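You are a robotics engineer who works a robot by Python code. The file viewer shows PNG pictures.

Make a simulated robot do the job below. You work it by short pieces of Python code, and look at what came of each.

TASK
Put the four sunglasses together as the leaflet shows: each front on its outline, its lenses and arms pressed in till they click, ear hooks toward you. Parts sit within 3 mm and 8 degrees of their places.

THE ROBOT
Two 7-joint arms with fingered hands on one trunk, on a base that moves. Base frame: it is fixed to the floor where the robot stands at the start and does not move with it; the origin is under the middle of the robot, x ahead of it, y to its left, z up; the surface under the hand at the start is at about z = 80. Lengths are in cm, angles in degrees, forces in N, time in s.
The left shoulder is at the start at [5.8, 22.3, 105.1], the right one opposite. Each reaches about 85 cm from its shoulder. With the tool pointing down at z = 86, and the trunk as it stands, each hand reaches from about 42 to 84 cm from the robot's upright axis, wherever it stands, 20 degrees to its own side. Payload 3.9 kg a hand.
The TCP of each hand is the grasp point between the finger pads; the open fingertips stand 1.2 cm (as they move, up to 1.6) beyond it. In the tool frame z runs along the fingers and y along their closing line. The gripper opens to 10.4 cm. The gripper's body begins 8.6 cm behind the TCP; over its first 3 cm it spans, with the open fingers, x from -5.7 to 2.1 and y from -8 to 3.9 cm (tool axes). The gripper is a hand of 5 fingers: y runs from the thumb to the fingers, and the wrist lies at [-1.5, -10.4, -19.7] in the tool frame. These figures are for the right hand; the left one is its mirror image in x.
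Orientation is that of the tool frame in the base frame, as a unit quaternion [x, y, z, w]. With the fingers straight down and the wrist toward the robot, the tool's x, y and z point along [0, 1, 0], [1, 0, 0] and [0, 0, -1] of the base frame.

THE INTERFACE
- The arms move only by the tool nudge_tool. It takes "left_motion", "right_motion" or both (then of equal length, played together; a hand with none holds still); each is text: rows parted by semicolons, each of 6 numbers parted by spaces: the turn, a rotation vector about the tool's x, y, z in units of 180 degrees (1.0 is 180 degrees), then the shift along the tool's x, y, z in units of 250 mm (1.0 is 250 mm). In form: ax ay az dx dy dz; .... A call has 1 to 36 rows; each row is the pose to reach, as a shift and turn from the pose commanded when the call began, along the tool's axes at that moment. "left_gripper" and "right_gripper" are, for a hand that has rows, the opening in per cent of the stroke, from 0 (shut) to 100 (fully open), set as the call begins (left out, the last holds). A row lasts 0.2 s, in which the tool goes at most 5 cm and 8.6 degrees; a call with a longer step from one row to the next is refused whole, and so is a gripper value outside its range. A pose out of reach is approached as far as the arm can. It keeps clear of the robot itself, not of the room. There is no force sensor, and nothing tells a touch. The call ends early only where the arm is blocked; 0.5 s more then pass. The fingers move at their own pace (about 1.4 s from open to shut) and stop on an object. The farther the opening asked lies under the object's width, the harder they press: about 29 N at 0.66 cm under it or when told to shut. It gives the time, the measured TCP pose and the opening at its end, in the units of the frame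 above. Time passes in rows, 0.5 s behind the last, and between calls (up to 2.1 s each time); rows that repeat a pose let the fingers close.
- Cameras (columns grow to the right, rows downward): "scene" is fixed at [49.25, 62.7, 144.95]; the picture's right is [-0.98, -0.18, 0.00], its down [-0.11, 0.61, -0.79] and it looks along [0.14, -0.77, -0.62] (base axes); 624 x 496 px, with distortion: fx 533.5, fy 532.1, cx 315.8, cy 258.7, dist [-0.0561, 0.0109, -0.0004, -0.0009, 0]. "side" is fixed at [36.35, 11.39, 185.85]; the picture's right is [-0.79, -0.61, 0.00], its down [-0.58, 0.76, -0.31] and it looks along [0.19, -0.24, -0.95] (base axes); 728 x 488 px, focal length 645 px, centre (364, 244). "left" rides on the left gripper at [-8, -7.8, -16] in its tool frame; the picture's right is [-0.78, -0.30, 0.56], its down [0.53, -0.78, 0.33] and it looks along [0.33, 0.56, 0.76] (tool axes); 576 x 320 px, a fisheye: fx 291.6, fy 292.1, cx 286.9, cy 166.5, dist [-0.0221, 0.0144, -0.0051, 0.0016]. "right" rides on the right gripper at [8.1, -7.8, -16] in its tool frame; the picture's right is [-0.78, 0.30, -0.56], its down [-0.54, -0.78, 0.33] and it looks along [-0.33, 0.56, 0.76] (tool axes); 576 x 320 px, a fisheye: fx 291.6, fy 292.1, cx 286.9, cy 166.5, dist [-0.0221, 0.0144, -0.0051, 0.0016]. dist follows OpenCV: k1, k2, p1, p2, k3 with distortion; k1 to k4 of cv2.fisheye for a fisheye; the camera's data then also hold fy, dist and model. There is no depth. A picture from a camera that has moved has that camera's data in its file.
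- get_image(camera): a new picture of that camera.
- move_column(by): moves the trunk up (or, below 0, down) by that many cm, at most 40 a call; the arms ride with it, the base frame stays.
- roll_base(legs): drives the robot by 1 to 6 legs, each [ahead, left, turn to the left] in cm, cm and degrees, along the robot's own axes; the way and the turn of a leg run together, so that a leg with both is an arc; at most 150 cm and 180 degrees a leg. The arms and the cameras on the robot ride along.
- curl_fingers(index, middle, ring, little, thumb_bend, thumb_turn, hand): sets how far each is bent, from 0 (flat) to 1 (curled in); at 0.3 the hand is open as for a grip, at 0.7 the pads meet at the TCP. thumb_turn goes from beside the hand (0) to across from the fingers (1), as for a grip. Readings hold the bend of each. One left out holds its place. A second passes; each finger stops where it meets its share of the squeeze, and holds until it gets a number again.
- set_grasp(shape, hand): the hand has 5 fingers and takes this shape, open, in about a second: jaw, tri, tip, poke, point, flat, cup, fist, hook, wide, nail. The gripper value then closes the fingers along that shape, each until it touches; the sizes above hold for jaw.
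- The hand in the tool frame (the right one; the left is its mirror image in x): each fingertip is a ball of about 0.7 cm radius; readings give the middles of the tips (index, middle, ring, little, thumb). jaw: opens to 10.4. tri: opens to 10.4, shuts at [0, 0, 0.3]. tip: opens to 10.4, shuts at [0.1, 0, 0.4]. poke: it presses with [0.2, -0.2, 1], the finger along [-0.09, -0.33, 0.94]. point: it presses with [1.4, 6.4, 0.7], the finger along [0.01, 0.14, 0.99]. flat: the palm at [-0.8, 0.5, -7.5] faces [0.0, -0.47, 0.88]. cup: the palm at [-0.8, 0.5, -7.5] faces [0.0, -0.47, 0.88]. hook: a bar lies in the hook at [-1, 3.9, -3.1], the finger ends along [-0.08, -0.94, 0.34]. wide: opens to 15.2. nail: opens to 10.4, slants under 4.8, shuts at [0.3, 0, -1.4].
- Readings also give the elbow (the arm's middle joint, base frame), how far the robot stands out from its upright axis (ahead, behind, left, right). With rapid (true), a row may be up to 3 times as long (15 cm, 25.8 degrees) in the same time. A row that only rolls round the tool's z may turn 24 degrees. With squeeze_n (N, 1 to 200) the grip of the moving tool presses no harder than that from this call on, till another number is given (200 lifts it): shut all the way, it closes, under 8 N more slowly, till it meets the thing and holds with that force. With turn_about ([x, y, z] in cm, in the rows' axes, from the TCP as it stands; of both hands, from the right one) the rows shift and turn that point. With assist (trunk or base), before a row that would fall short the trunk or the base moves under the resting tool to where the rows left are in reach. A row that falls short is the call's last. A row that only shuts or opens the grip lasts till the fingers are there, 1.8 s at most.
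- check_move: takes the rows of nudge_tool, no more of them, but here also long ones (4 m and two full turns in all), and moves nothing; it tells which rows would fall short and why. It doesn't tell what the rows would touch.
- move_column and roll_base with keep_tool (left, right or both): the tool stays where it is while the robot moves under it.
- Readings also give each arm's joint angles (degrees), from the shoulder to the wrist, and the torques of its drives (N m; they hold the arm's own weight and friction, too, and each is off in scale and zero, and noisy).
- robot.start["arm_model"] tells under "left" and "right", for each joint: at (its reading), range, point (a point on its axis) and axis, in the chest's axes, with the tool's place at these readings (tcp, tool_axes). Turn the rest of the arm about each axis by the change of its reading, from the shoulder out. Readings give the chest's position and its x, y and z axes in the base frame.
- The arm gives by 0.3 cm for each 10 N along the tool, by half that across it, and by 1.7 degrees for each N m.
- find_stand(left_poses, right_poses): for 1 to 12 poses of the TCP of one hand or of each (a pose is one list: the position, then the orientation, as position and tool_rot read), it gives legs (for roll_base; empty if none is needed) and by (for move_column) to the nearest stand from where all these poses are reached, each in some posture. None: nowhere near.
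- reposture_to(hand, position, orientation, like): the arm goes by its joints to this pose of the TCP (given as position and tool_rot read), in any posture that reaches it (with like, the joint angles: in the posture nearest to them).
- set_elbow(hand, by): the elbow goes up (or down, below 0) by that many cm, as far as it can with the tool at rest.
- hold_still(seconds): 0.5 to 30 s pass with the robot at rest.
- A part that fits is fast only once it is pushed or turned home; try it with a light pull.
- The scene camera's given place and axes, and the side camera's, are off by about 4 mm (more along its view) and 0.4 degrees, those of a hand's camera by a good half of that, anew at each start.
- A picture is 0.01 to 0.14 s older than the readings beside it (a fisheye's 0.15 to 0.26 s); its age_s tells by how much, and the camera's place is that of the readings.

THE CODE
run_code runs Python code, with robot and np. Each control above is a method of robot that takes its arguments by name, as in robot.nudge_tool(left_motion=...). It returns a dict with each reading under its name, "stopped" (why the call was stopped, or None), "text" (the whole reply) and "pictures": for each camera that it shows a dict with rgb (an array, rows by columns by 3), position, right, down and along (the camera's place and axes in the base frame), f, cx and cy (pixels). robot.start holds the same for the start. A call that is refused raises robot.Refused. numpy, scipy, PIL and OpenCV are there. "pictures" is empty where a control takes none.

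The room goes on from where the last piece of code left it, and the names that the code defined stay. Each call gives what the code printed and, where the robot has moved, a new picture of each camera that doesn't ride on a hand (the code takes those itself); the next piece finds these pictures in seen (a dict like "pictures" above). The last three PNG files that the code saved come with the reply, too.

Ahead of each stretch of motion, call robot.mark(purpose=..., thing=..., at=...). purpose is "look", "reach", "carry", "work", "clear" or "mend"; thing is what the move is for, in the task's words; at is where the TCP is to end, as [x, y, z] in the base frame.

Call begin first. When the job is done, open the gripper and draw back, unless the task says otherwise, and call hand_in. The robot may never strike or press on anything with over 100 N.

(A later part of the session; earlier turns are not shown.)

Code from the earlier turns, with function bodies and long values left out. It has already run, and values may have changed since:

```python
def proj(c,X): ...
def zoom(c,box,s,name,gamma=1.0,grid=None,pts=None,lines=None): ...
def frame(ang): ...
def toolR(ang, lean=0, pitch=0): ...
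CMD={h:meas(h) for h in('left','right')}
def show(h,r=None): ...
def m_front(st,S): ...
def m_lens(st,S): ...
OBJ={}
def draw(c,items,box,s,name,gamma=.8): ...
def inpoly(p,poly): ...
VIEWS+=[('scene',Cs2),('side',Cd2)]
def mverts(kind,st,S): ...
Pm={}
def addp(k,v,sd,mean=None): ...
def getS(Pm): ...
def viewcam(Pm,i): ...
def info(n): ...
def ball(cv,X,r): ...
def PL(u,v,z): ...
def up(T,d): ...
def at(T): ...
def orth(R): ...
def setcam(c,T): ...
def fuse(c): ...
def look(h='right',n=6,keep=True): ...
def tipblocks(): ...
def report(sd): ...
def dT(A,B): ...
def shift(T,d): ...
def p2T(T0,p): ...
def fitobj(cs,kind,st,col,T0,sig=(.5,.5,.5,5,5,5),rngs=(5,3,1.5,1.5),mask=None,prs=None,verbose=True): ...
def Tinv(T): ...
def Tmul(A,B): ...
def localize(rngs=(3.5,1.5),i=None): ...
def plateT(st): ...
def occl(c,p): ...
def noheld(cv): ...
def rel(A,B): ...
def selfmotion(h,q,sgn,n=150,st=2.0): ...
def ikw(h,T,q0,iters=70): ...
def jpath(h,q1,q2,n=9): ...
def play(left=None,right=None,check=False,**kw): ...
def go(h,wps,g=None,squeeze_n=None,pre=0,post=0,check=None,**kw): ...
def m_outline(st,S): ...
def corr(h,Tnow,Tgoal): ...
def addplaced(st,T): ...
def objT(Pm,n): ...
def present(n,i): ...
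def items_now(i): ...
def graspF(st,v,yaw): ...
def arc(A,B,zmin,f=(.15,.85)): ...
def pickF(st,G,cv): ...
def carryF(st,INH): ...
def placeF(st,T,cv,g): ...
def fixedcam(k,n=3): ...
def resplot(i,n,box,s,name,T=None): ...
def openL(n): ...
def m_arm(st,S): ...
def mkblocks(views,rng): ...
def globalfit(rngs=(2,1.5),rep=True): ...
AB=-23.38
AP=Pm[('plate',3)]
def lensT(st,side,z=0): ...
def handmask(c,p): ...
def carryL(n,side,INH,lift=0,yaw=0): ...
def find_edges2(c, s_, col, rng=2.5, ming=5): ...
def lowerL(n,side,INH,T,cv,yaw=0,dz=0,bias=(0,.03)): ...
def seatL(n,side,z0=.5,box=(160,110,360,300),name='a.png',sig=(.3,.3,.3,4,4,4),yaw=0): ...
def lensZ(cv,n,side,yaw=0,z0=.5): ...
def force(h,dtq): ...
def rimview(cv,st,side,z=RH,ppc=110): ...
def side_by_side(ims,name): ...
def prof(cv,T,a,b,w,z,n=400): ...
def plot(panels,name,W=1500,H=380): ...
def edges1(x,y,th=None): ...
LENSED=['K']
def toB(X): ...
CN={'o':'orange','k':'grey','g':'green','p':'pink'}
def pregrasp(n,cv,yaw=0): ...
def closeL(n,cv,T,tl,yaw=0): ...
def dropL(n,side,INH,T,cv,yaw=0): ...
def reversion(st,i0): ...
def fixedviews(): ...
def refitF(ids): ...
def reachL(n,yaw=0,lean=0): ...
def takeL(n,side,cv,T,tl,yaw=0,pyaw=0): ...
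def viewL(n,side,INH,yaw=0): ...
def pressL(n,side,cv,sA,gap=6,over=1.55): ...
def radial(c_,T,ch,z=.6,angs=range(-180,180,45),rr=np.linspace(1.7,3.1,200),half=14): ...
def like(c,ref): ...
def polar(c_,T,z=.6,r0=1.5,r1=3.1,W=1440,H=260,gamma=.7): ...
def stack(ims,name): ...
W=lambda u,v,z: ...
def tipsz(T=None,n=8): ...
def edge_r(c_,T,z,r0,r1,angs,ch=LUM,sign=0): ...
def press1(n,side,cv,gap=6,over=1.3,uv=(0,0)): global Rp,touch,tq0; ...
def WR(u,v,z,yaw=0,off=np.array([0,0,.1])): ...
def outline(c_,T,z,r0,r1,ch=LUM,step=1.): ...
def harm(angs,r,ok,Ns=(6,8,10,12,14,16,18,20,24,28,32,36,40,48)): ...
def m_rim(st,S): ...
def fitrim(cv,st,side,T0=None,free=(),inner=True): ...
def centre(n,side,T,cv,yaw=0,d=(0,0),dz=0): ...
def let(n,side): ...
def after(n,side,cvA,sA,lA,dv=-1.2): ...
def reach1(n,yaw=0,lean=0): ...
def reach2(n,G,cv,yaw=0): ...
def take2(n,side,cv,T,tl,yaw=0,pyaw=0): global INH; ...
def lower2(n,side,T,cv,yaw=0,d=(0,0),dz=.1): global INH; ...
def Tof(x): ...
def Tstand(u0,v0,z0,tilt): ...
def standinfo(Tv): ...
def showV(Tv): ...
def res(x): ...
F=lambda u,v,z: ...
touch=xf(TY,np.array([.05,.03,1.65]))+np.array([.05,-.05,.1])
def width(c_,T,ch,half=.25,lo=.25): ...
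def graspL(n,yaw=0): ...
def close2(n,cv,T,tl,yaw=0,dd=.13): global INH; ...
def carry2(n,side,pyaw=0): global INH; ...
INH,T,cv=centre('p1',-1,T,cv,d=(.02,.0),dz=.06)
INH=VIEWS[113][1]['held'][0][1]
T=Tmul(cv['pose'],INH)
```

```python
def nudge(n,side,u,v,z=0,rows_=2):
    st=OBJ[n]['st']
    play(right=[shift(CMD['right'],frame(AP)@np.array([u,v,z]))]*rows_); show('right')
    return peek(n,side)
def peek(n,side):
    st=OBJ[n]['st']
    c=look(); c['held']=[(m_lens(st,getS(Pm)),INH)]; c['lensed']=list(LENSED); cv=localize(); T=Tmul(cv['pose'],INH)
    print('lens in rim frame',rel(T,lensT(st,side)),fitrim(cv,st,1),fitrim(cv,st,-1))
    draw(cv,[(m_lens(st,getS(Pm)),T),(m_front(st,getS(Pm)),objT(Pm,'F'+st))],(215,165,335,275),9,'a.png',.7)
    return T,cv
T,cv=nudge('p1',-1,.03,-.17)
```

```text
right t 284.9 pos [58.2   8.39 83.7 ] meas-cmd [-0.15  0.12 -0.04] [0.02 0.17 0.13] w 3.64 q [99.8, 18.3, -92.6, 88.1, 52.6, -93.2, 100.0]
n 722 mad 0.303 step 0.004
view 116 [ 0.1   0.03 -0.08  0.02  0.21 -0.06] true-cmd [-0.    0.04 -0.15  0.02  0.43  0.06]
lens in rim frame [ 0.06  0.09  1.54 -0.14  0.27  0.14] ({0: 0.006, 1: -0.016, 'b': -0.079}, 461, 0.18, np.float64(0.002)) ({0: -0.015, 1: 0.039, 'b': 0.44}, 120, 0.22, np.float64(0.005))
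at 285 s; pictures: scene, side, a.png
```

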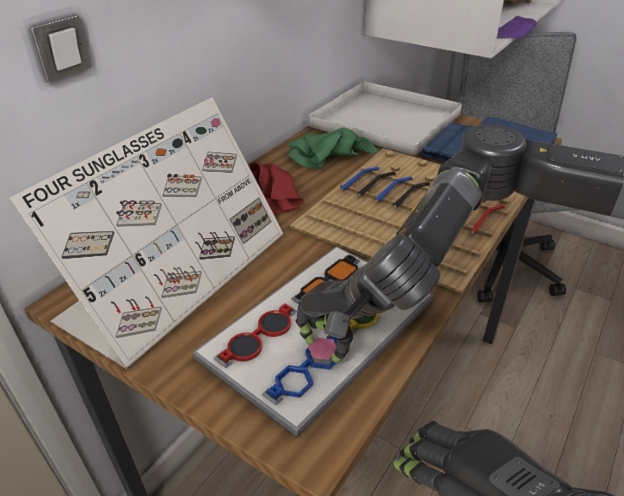

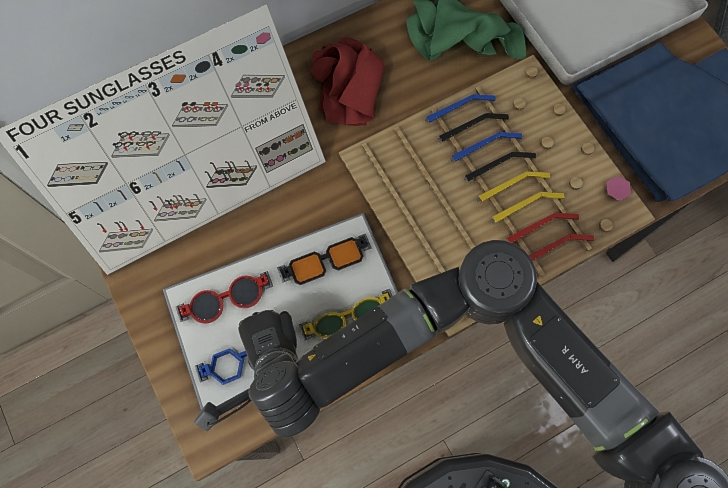

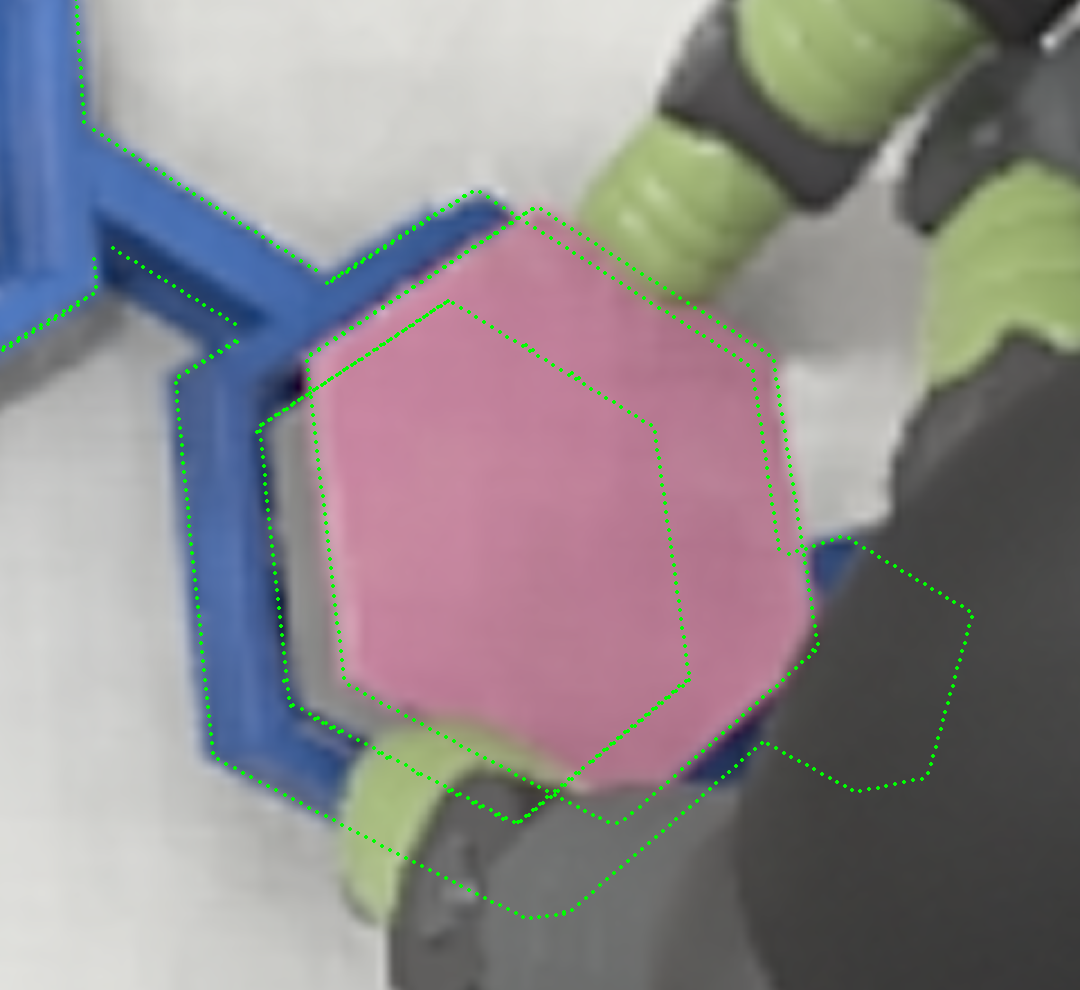

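```python
T,cv=nudge('p1',-1,-.07,-.08,0,rows_=6)
```

```text
right t 286.1 pos [58.17  8.29 83.67] meas-cmd [-0.08  0.06 -0.07] [0.02 0.17 0.13] w 3.64 q [99.8, 18.3, -92.6, 88.3, 52.6, -93.3, 100.1]
n 723 mad 0.29 step 0.002
view 117 [ 0.03 -0.07  0.01  0.01  0.15 -0.05] true-cmd [-0.04 -0.05 -0.11  0.02  0.38  0.1 ]
lens in rim frame [-0.   -0.09  1.58 -0.12  0.22  0.18] ({0: 0.007, 1: -0.016, 'b': -0.13}, 456, 0.19, np.float64(0.002)) ({0: -0.018, 1: 0.036, 'b': 0.373}, 132, 0.26, np.float64(0.005))
at 286 s; pictures: scene, side, a.png
```

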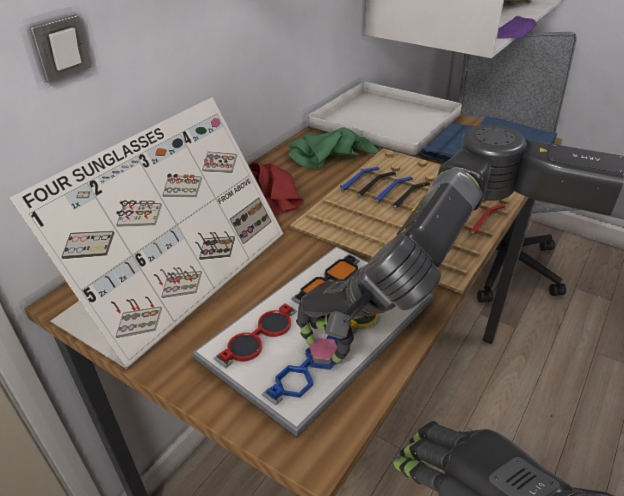

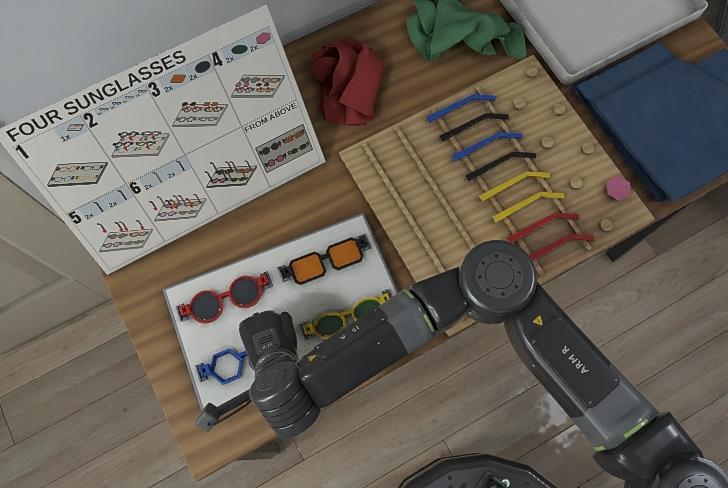

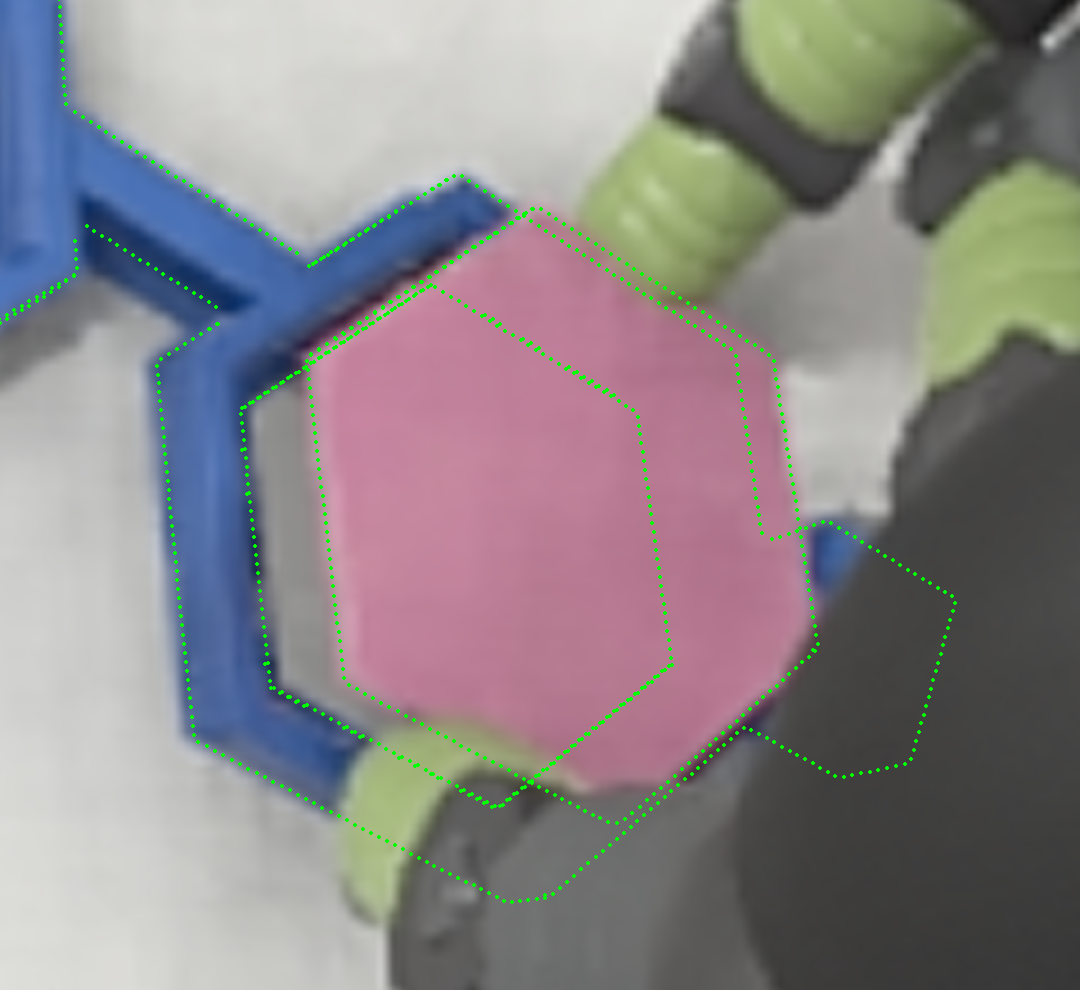

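```python
T,cv=nudge('p1',-1,0,.1,-.05,rows_=6)
```

```text
right t 287.4 pos [58.21  8.25 83.59] meas-cmd [-0.09 -0.07 -0.1 ] [0.02 0.17 0.13] w 3.64 q [99.8, 18.1, -92.6, 88.0, 52.6, -93.2, 100.0]
n 714 mad 0.284 step 0.003
view 118 [ 0.05  0.04  0.01  0.01  0.18 -0.1 ] true-cmd [-0.   -0.04 -0.07  0.03  0.4   0.1 ]
lens in rim frame [ 0.03  0.04  1.57 -0.12  0.25  0.18] ({0: 0.008, 1: -0.016, 'b': -0.067}, 471, 0.17, np.float64(0.002)) ({0: -0.018, 1: 0.039, 'b': 0.383}, 125, 0.26, np.float64(0.005))
at 287 s; pictures: scene, side, a.png
```

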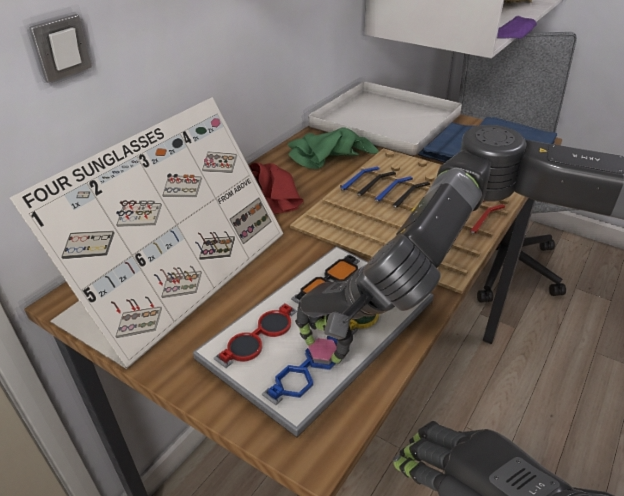

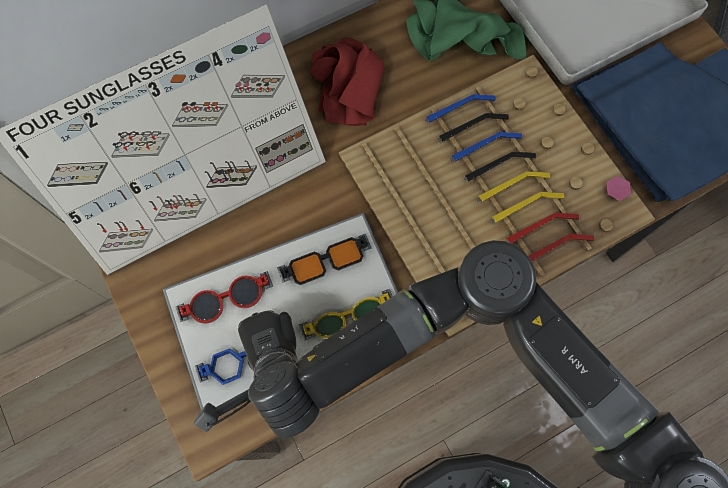

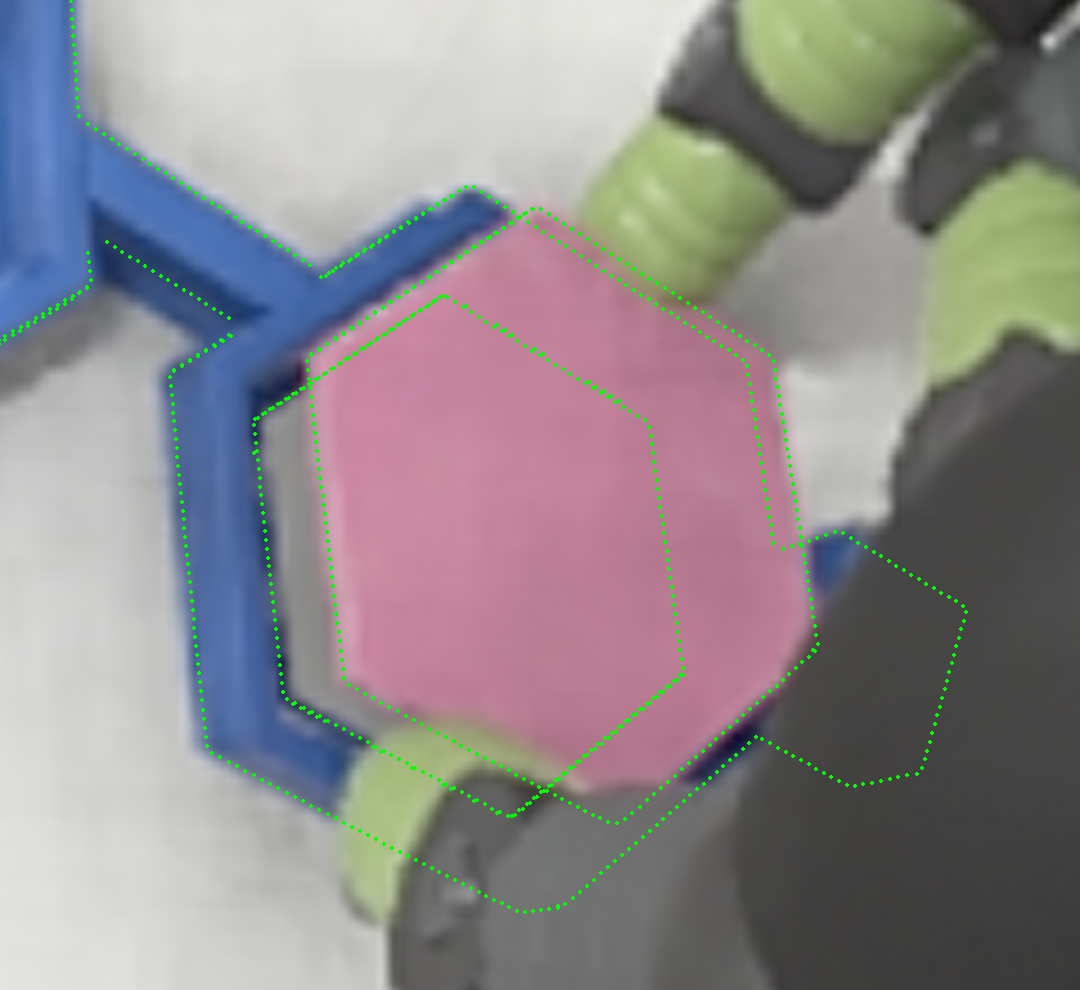

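```python
cvA,sA,lA=let('p1',-1)
p=proj(lA,lensT('B',-1)[0]); zoom(lA,(p[0]-45,p[1]-30,p[0]+35,p[1]+35),11,'c.png',.7)
```

```text
right t 289.2 pos [58.21  8.25 83.59] meas-cmd [-0.09 -0.07 -0.1 ] [0.02 0.17 0.13] w 5.2 q [99.8, 18.1, -92.6, 88.0, 52.6, -93.2, 100.0]
n 538 mad 0.233 step 0.003
view 119 [ 0.06  0.02 -0.    0.05  0.13 -0.11] true-cmd [ 0.01 -0.06 -0.08  0.07  0.35  0.09]
at 289 s; pictures: scene, side, b.png, c.png
```

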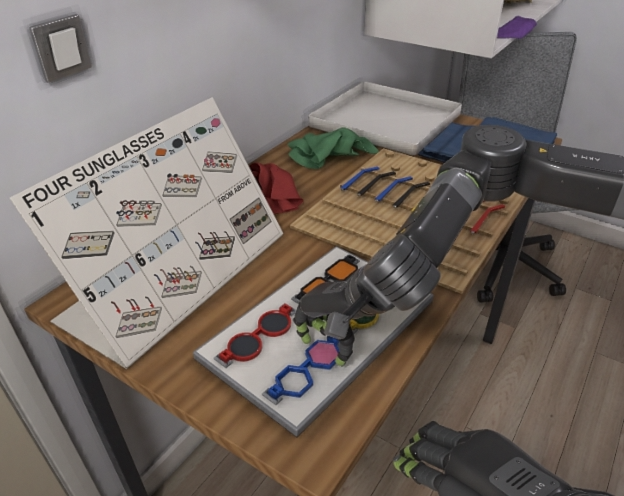

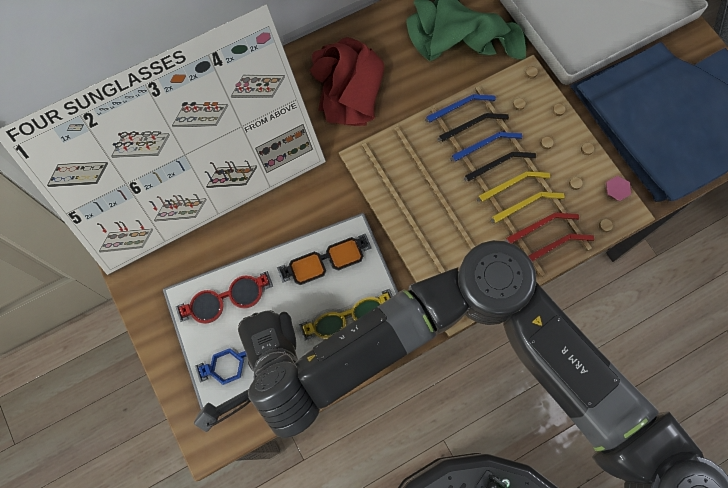

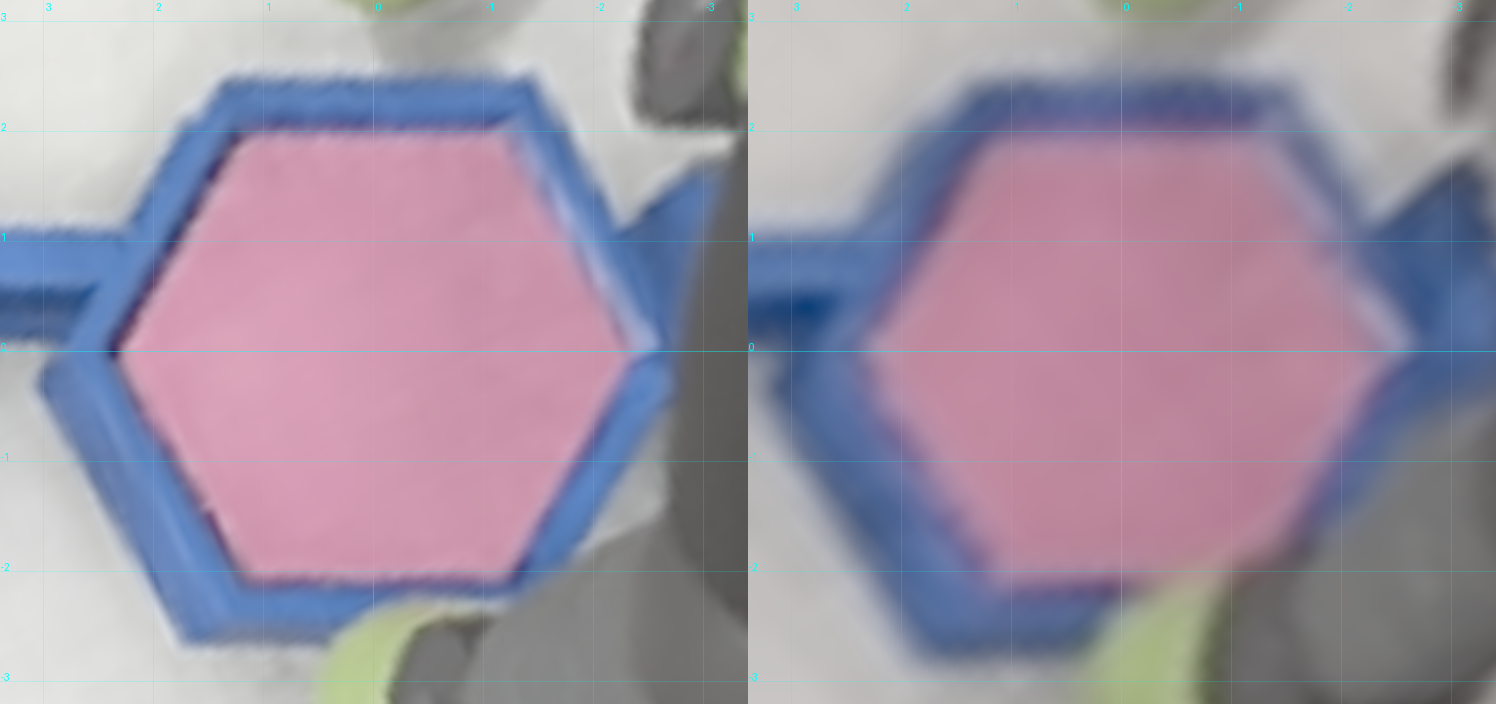

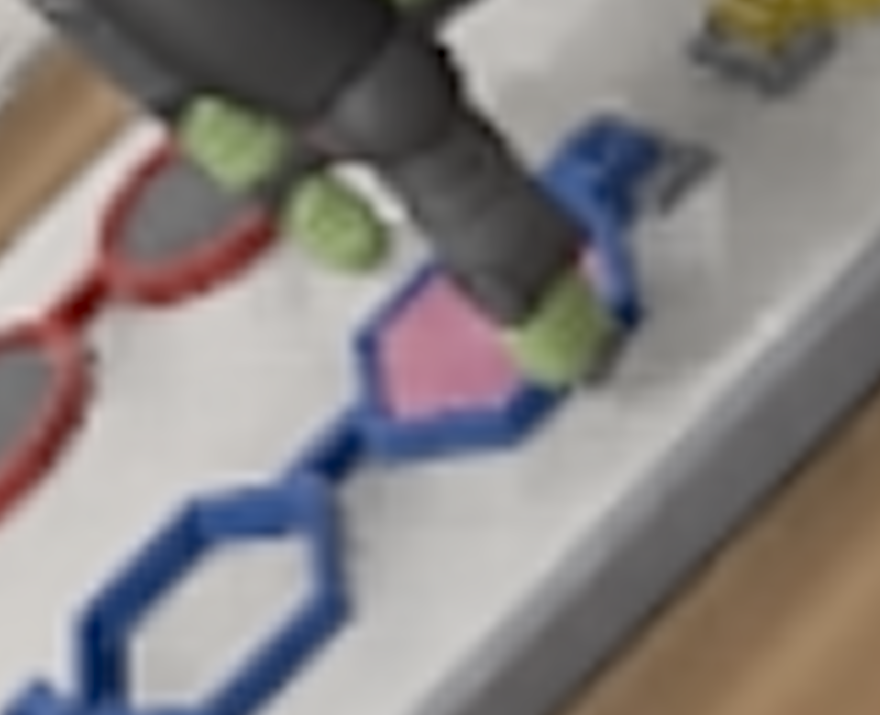

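```python
cvP=press1('p1',-1,cvA,gap=6,over=1.25); print('tcp z',cvP['pose'][0][2]-lensT('B',-1)[0][2])
side_by_side([rimview(cvA,'B',-1),rimview(cvP,'B',-1)],'b.png')
```

```text
right t 292.8 pos [58.22  8.33 83.48] meas-cmd [0.03 0.05 1.13] [ 0.36 -0.42  0.08] w 0.55 q [99.0, 18.4, -92.4, 88.4, 51.5, -93.0, 100.5]
force [-3.1 -1.8 20. ]
n 542 mad 0.261 step 0.003
view 120 [-0.04 -0.01 -0.04  0.02  0.16 -0.01] true-cmd [-0.11 -0.02  1.08  0.32 -0.33  0.04]
tips [[0.91, 0.11, 1.13], [-0.66, -0.95, 6.2], [-0.95, -2.61, 7.06], [-1.04, -3.78, 7.63], [-1.22, -0.03, 1.25]] read [1.18 1.29]
tcp z 1.5647299902085763
at 293 s; pictures: scene, side, b.png
```

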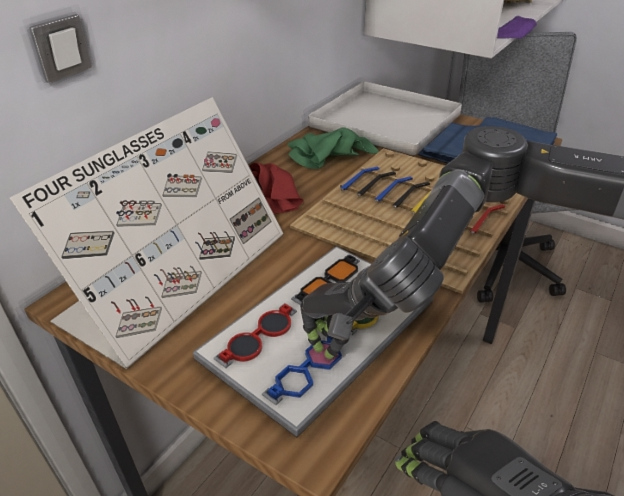

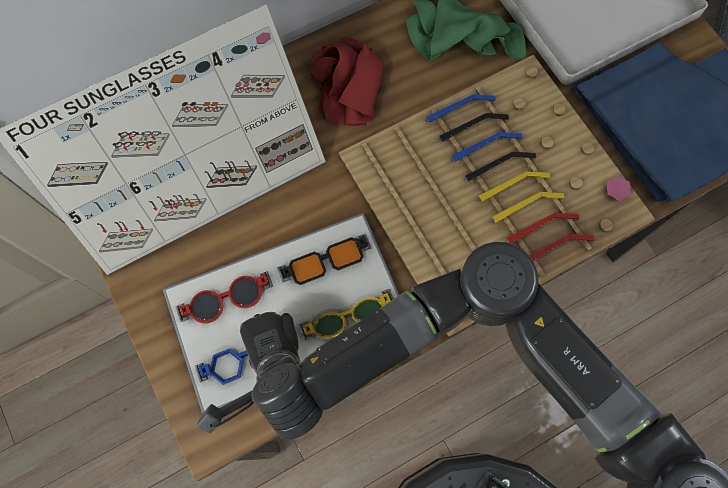

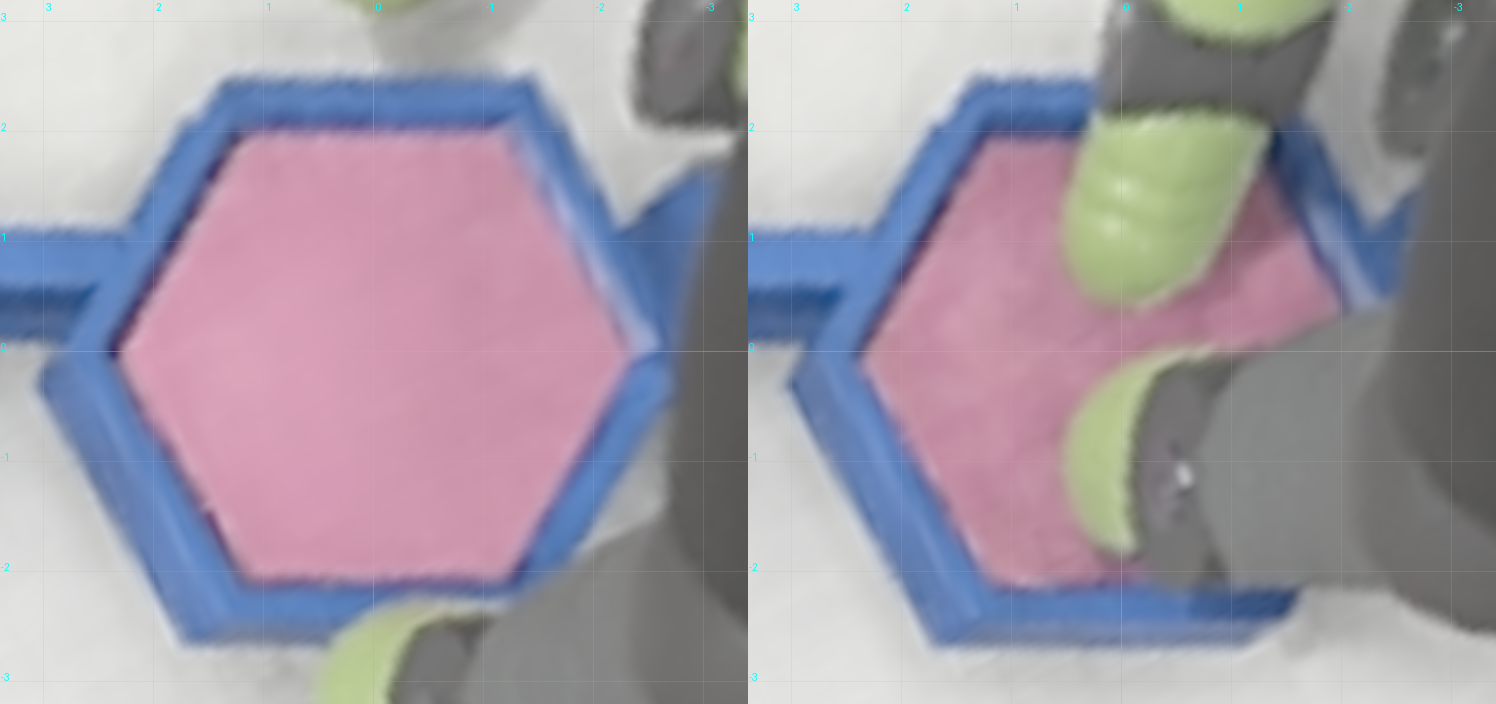

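```python
def liftoff(n):
    st=OBJ[n]['st']; Rq=CMD['right'][1]; E=(touch+frame(AP)@np.array([0,-.6,2.6]),Rq)
    robot.mark(purpose='clear',thing=CN[n[0]]+' lens',at=at(E))
    go('right',[(touch+[0,0,1.2],Rq),E],vmax=1.8,acc=.8,rnd=.8); reversion(st,len(VIEWS))
def graspL(n,yaw=0):
    T=objT(Pm,n); return (T[0]+[0,0,.22]+frame(AB+yaw)@np.array([.06,0,0]),toolR(AB+yaw,0,1.9))
liftoff('p1')
G,cv=reach1('p2',0,0)
sB=fixedcam('scene',10); side_by_side([rimview(sA,'B',-1),rimview(sB,'B',-1)],'b.png')
cv,T,tl=reach2('p2',G,cv)
```

```text
right t 294.2 pos [57.84  7.81 86.28] meas-cmd [-0.05  0.05  0.08] [-0.18  0.06  0.07] w 0.5 q [102.1, 19.4, -91.3, 90.3, 54.4, -95.7, 99.3]
right t 300.0 pos [ 27.76 -50.69  84.1 ] meas-cmd [ 0.02 -0.03 -0.09] [ 0.18  0.12 -0.29] w 5.02 q [106.2, 120.7, -94.5, 103.0, 82.5, -53.2, 7.4]
n 1188 mad 0.236 step 0.001
view 121 [-0.04 -0.04  0.11  0.07 -0.09 -0.02] true-cmd [-0.08 -0.07  0.01  0.19  0.06 -0.28]
fronts {'R': [0.02, -0.04, -0.19], 'K': [-0.06, -0.05, 0.02], 'B': [0.02, -0.03, 0.03], 'Y': [-0.01, -0.04, -0.31]}
right t 301.3 pos [ 27.82 -50.52  82.26] meas-cmd [0.01 0.07 0.18] [-0.15  0.13 -0.07] w 5.02 q [107.8, 120.8, -99.3, 103.0, 80.5, -50.0, 7.3]
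n 1065 mad 0.285 step 0.002
view 124 [-0.03 -0.05 -0.    0.08 -0.08 -0.02] true-cmd [-0.06  0.01  0.14 -0.09 -0.   -0.09]
fit [-0.   -0.01  0.   -0.06 -0.03 -0.37] sd [0.01 0.01 0.01 0.1  0.1  0.33] n 161 mad 0.14
tips from lens [[3.32, 0.11, -0.09], [-3.21, 0.08, -0.1]]
at 301 s; pictures: scene, side, b.png, a.png
```

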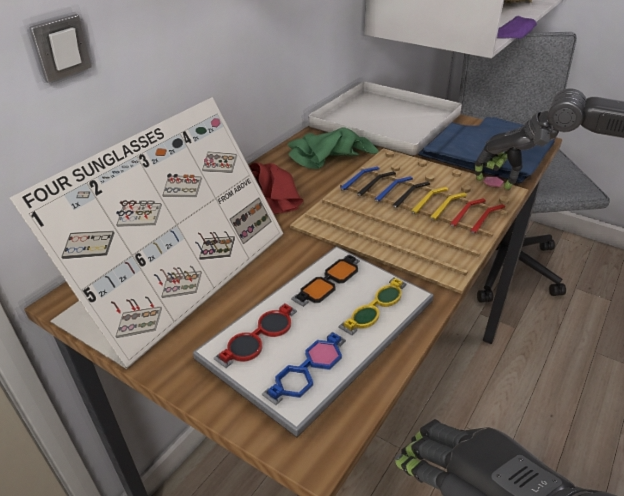

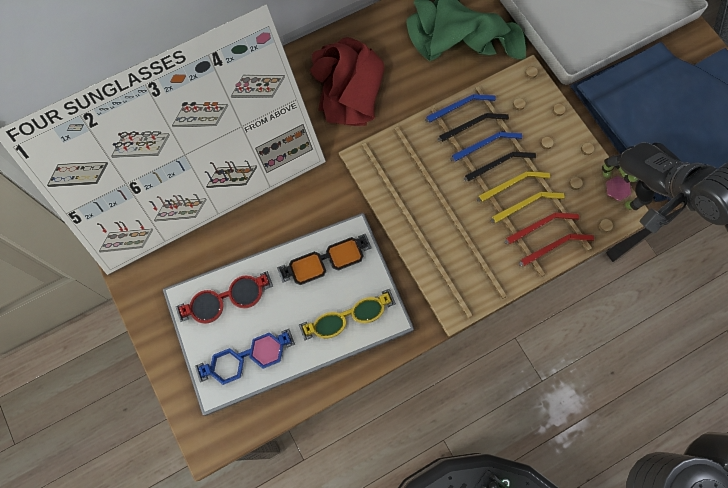

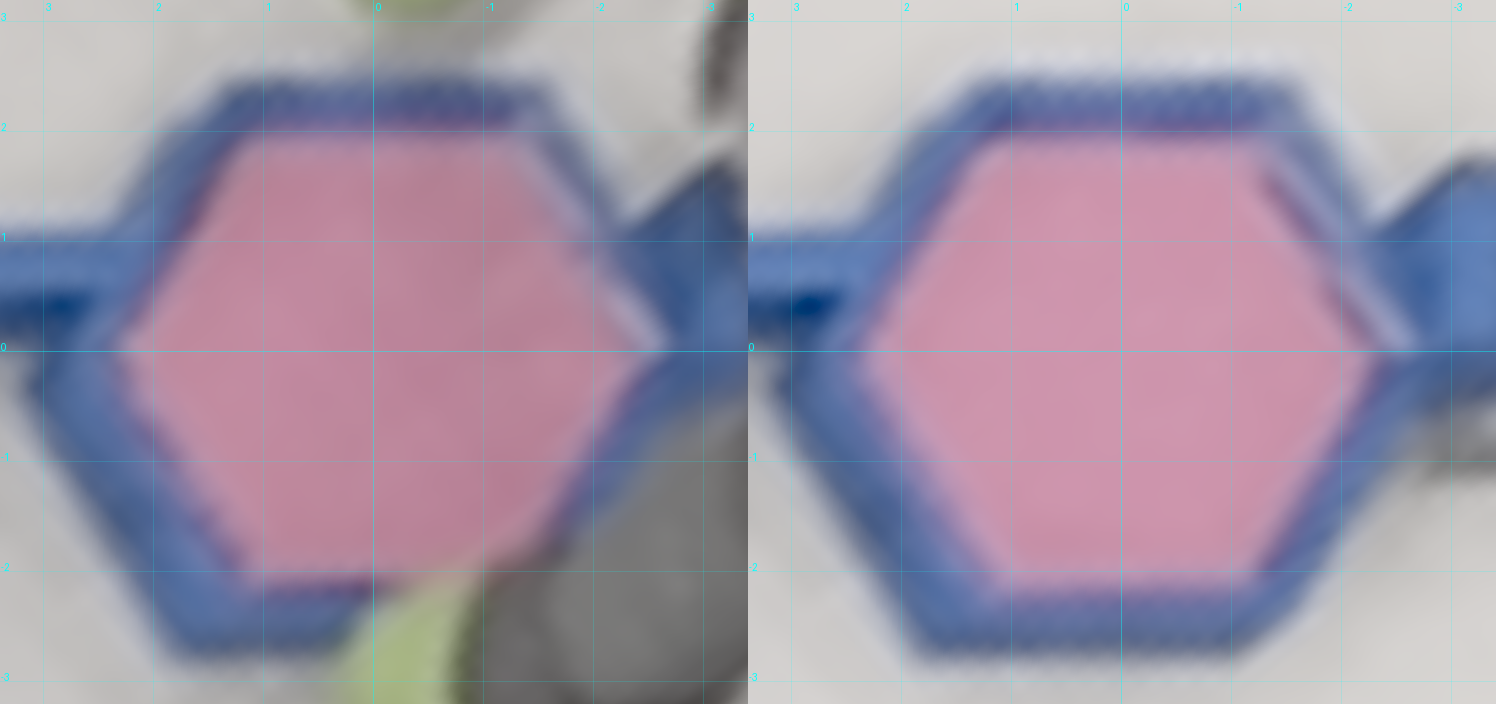

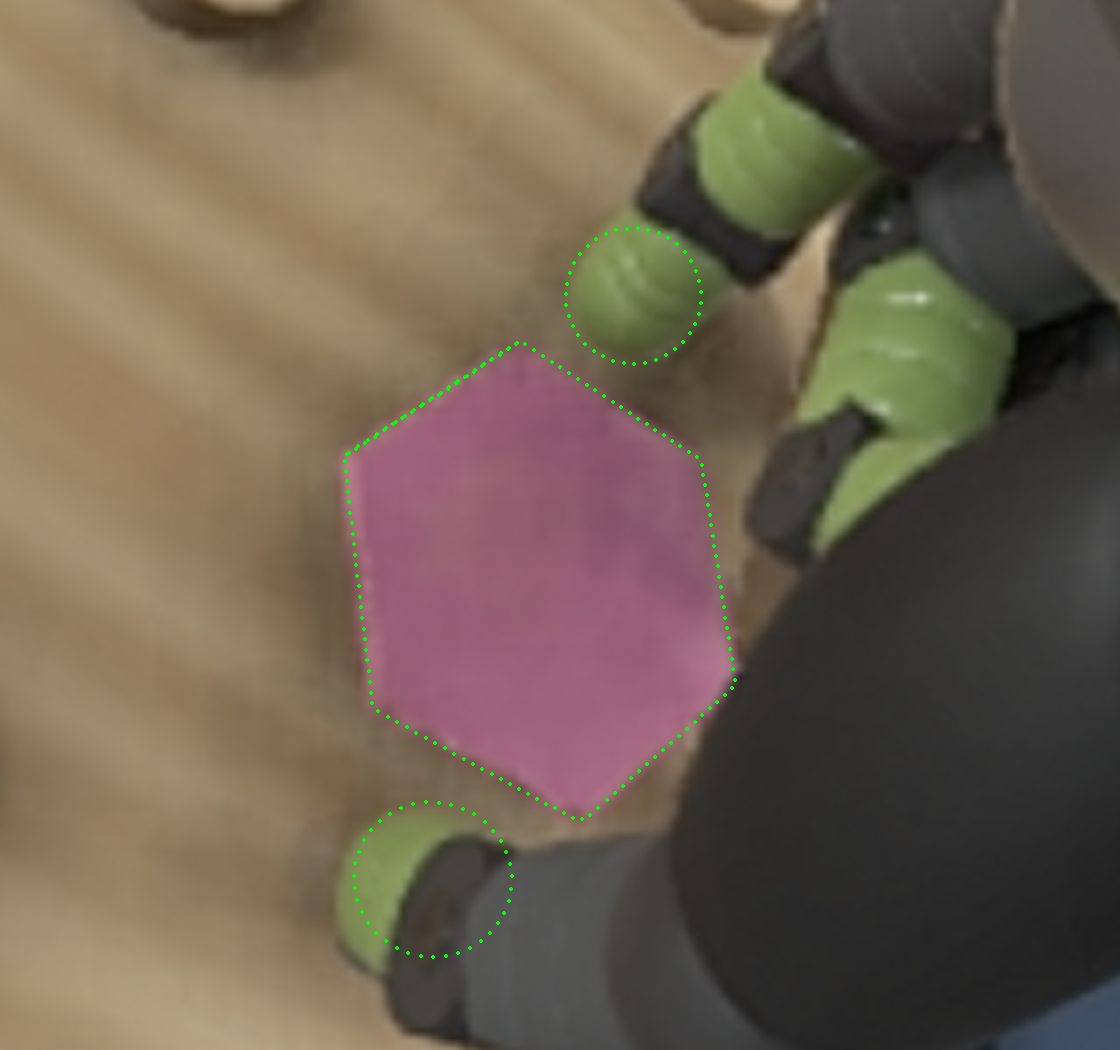

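```python
e=cv['pose'][0]-cv['cmd'][0]; print(e)
tl2=tl+((np.array([0,0,-.05])-e)@frame(AB)); tl2[:,2]-=.03; print(tl2)
cv=close2('p2',cv,T,tl2,dd=tl2[0,2]-tl2[1,2]+.02)
```

```text
[-0.05924816  0.01066786  0.14230038]
[[ 3.37867142  0.12408728 -0.31713179]
 [-3.1553042   0.09197243 -0.3227194 ]]
right t 302.6 pos [ 27.62 -50.51  82.35] meas-cmd [-0.09  0.15  0.07] [-0.05 -0.38 -0.  ] w 3.52 q [108.0, 121.3, -99.2, 103.1, 81.0, -49.7, 6.8]
n 939 mad 0.292 step 0.003
view 125 [-0.04  0.05  0.03  0.11  0.04 -0.07] true-cmd [-0.09  0.09  0.03  0.12 -0.32 -0.05]
fit [-0.21 -0.11 -0.01 -1.14 -0.91  0.27] sd [0.03 0.02 0.04 0.57 0.66 0.36] n 117 mad 0.1
lens moved [-0.21 -0.11 -0.01 -1.14 -0.91  0.27] tips in lens frame [[2.58, 0.17, 0.01], [-2.58, 0.1, -0.11]]
at 303 s; pictures: scene, side, a.png
```

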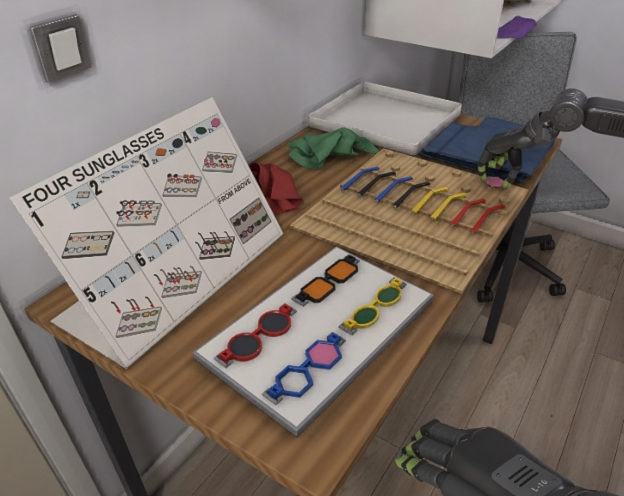

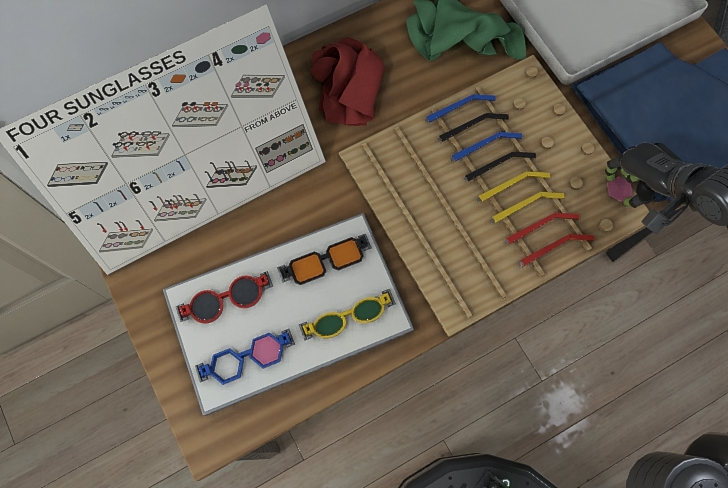

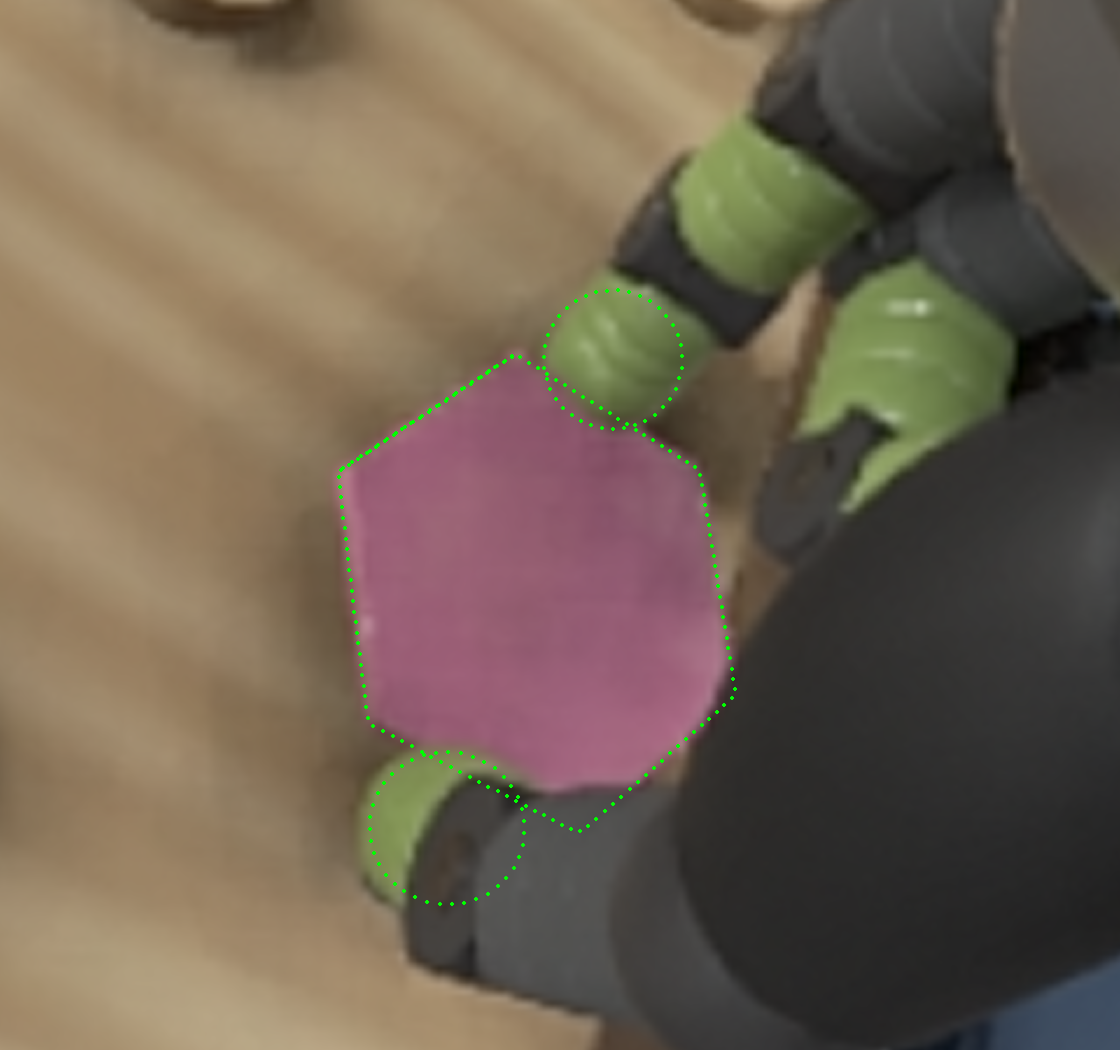

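```python
T,cv=carry2('p2',1); print(fitrim(cv,'B',1),fitrim(cv,'B',-1))
```

```text
right t 309.2 pos [61.5  13.59 84.96] meas-cmd [ 0.07  0.13 -0.  ] [-0.06 -0.38 -0.12] w 3.58 q [100.9, 7.5, -92.3, 73.9, 52.9, -91.4, 97.0]
n 163 mad 0.226 step 0.002
view 126 [ 0.02  0.03 -0.04  0.03  0.01 -0.01] true-cmd [ 0.05  0.07 -0.07 -0.06 -0.43 -0.07]
fit [ 0.07 -0.01 -0.02  0.57  0.22 -0.05] sd [0.02 0.01 0.04 0.38 0.34 0.35] n 99 mad 0.09
lens in rim frame [ 0.08 -0.62  2.66  0.73 -0.19 -0.12] tips in lens frame [[2.52, 0.18, 0.03], [-2.65, 0.11, -0.1]]
({0: -0.036, 1: 0.02, 'b': 0.133}, 207, 0.32, np.float64(0.004)) ({0: 0.08, 1: -0.053, 'b': 0.236}, 25, 0.16, np.float64(0.03))
at 309 s; pictures: scene, side, a.png
```

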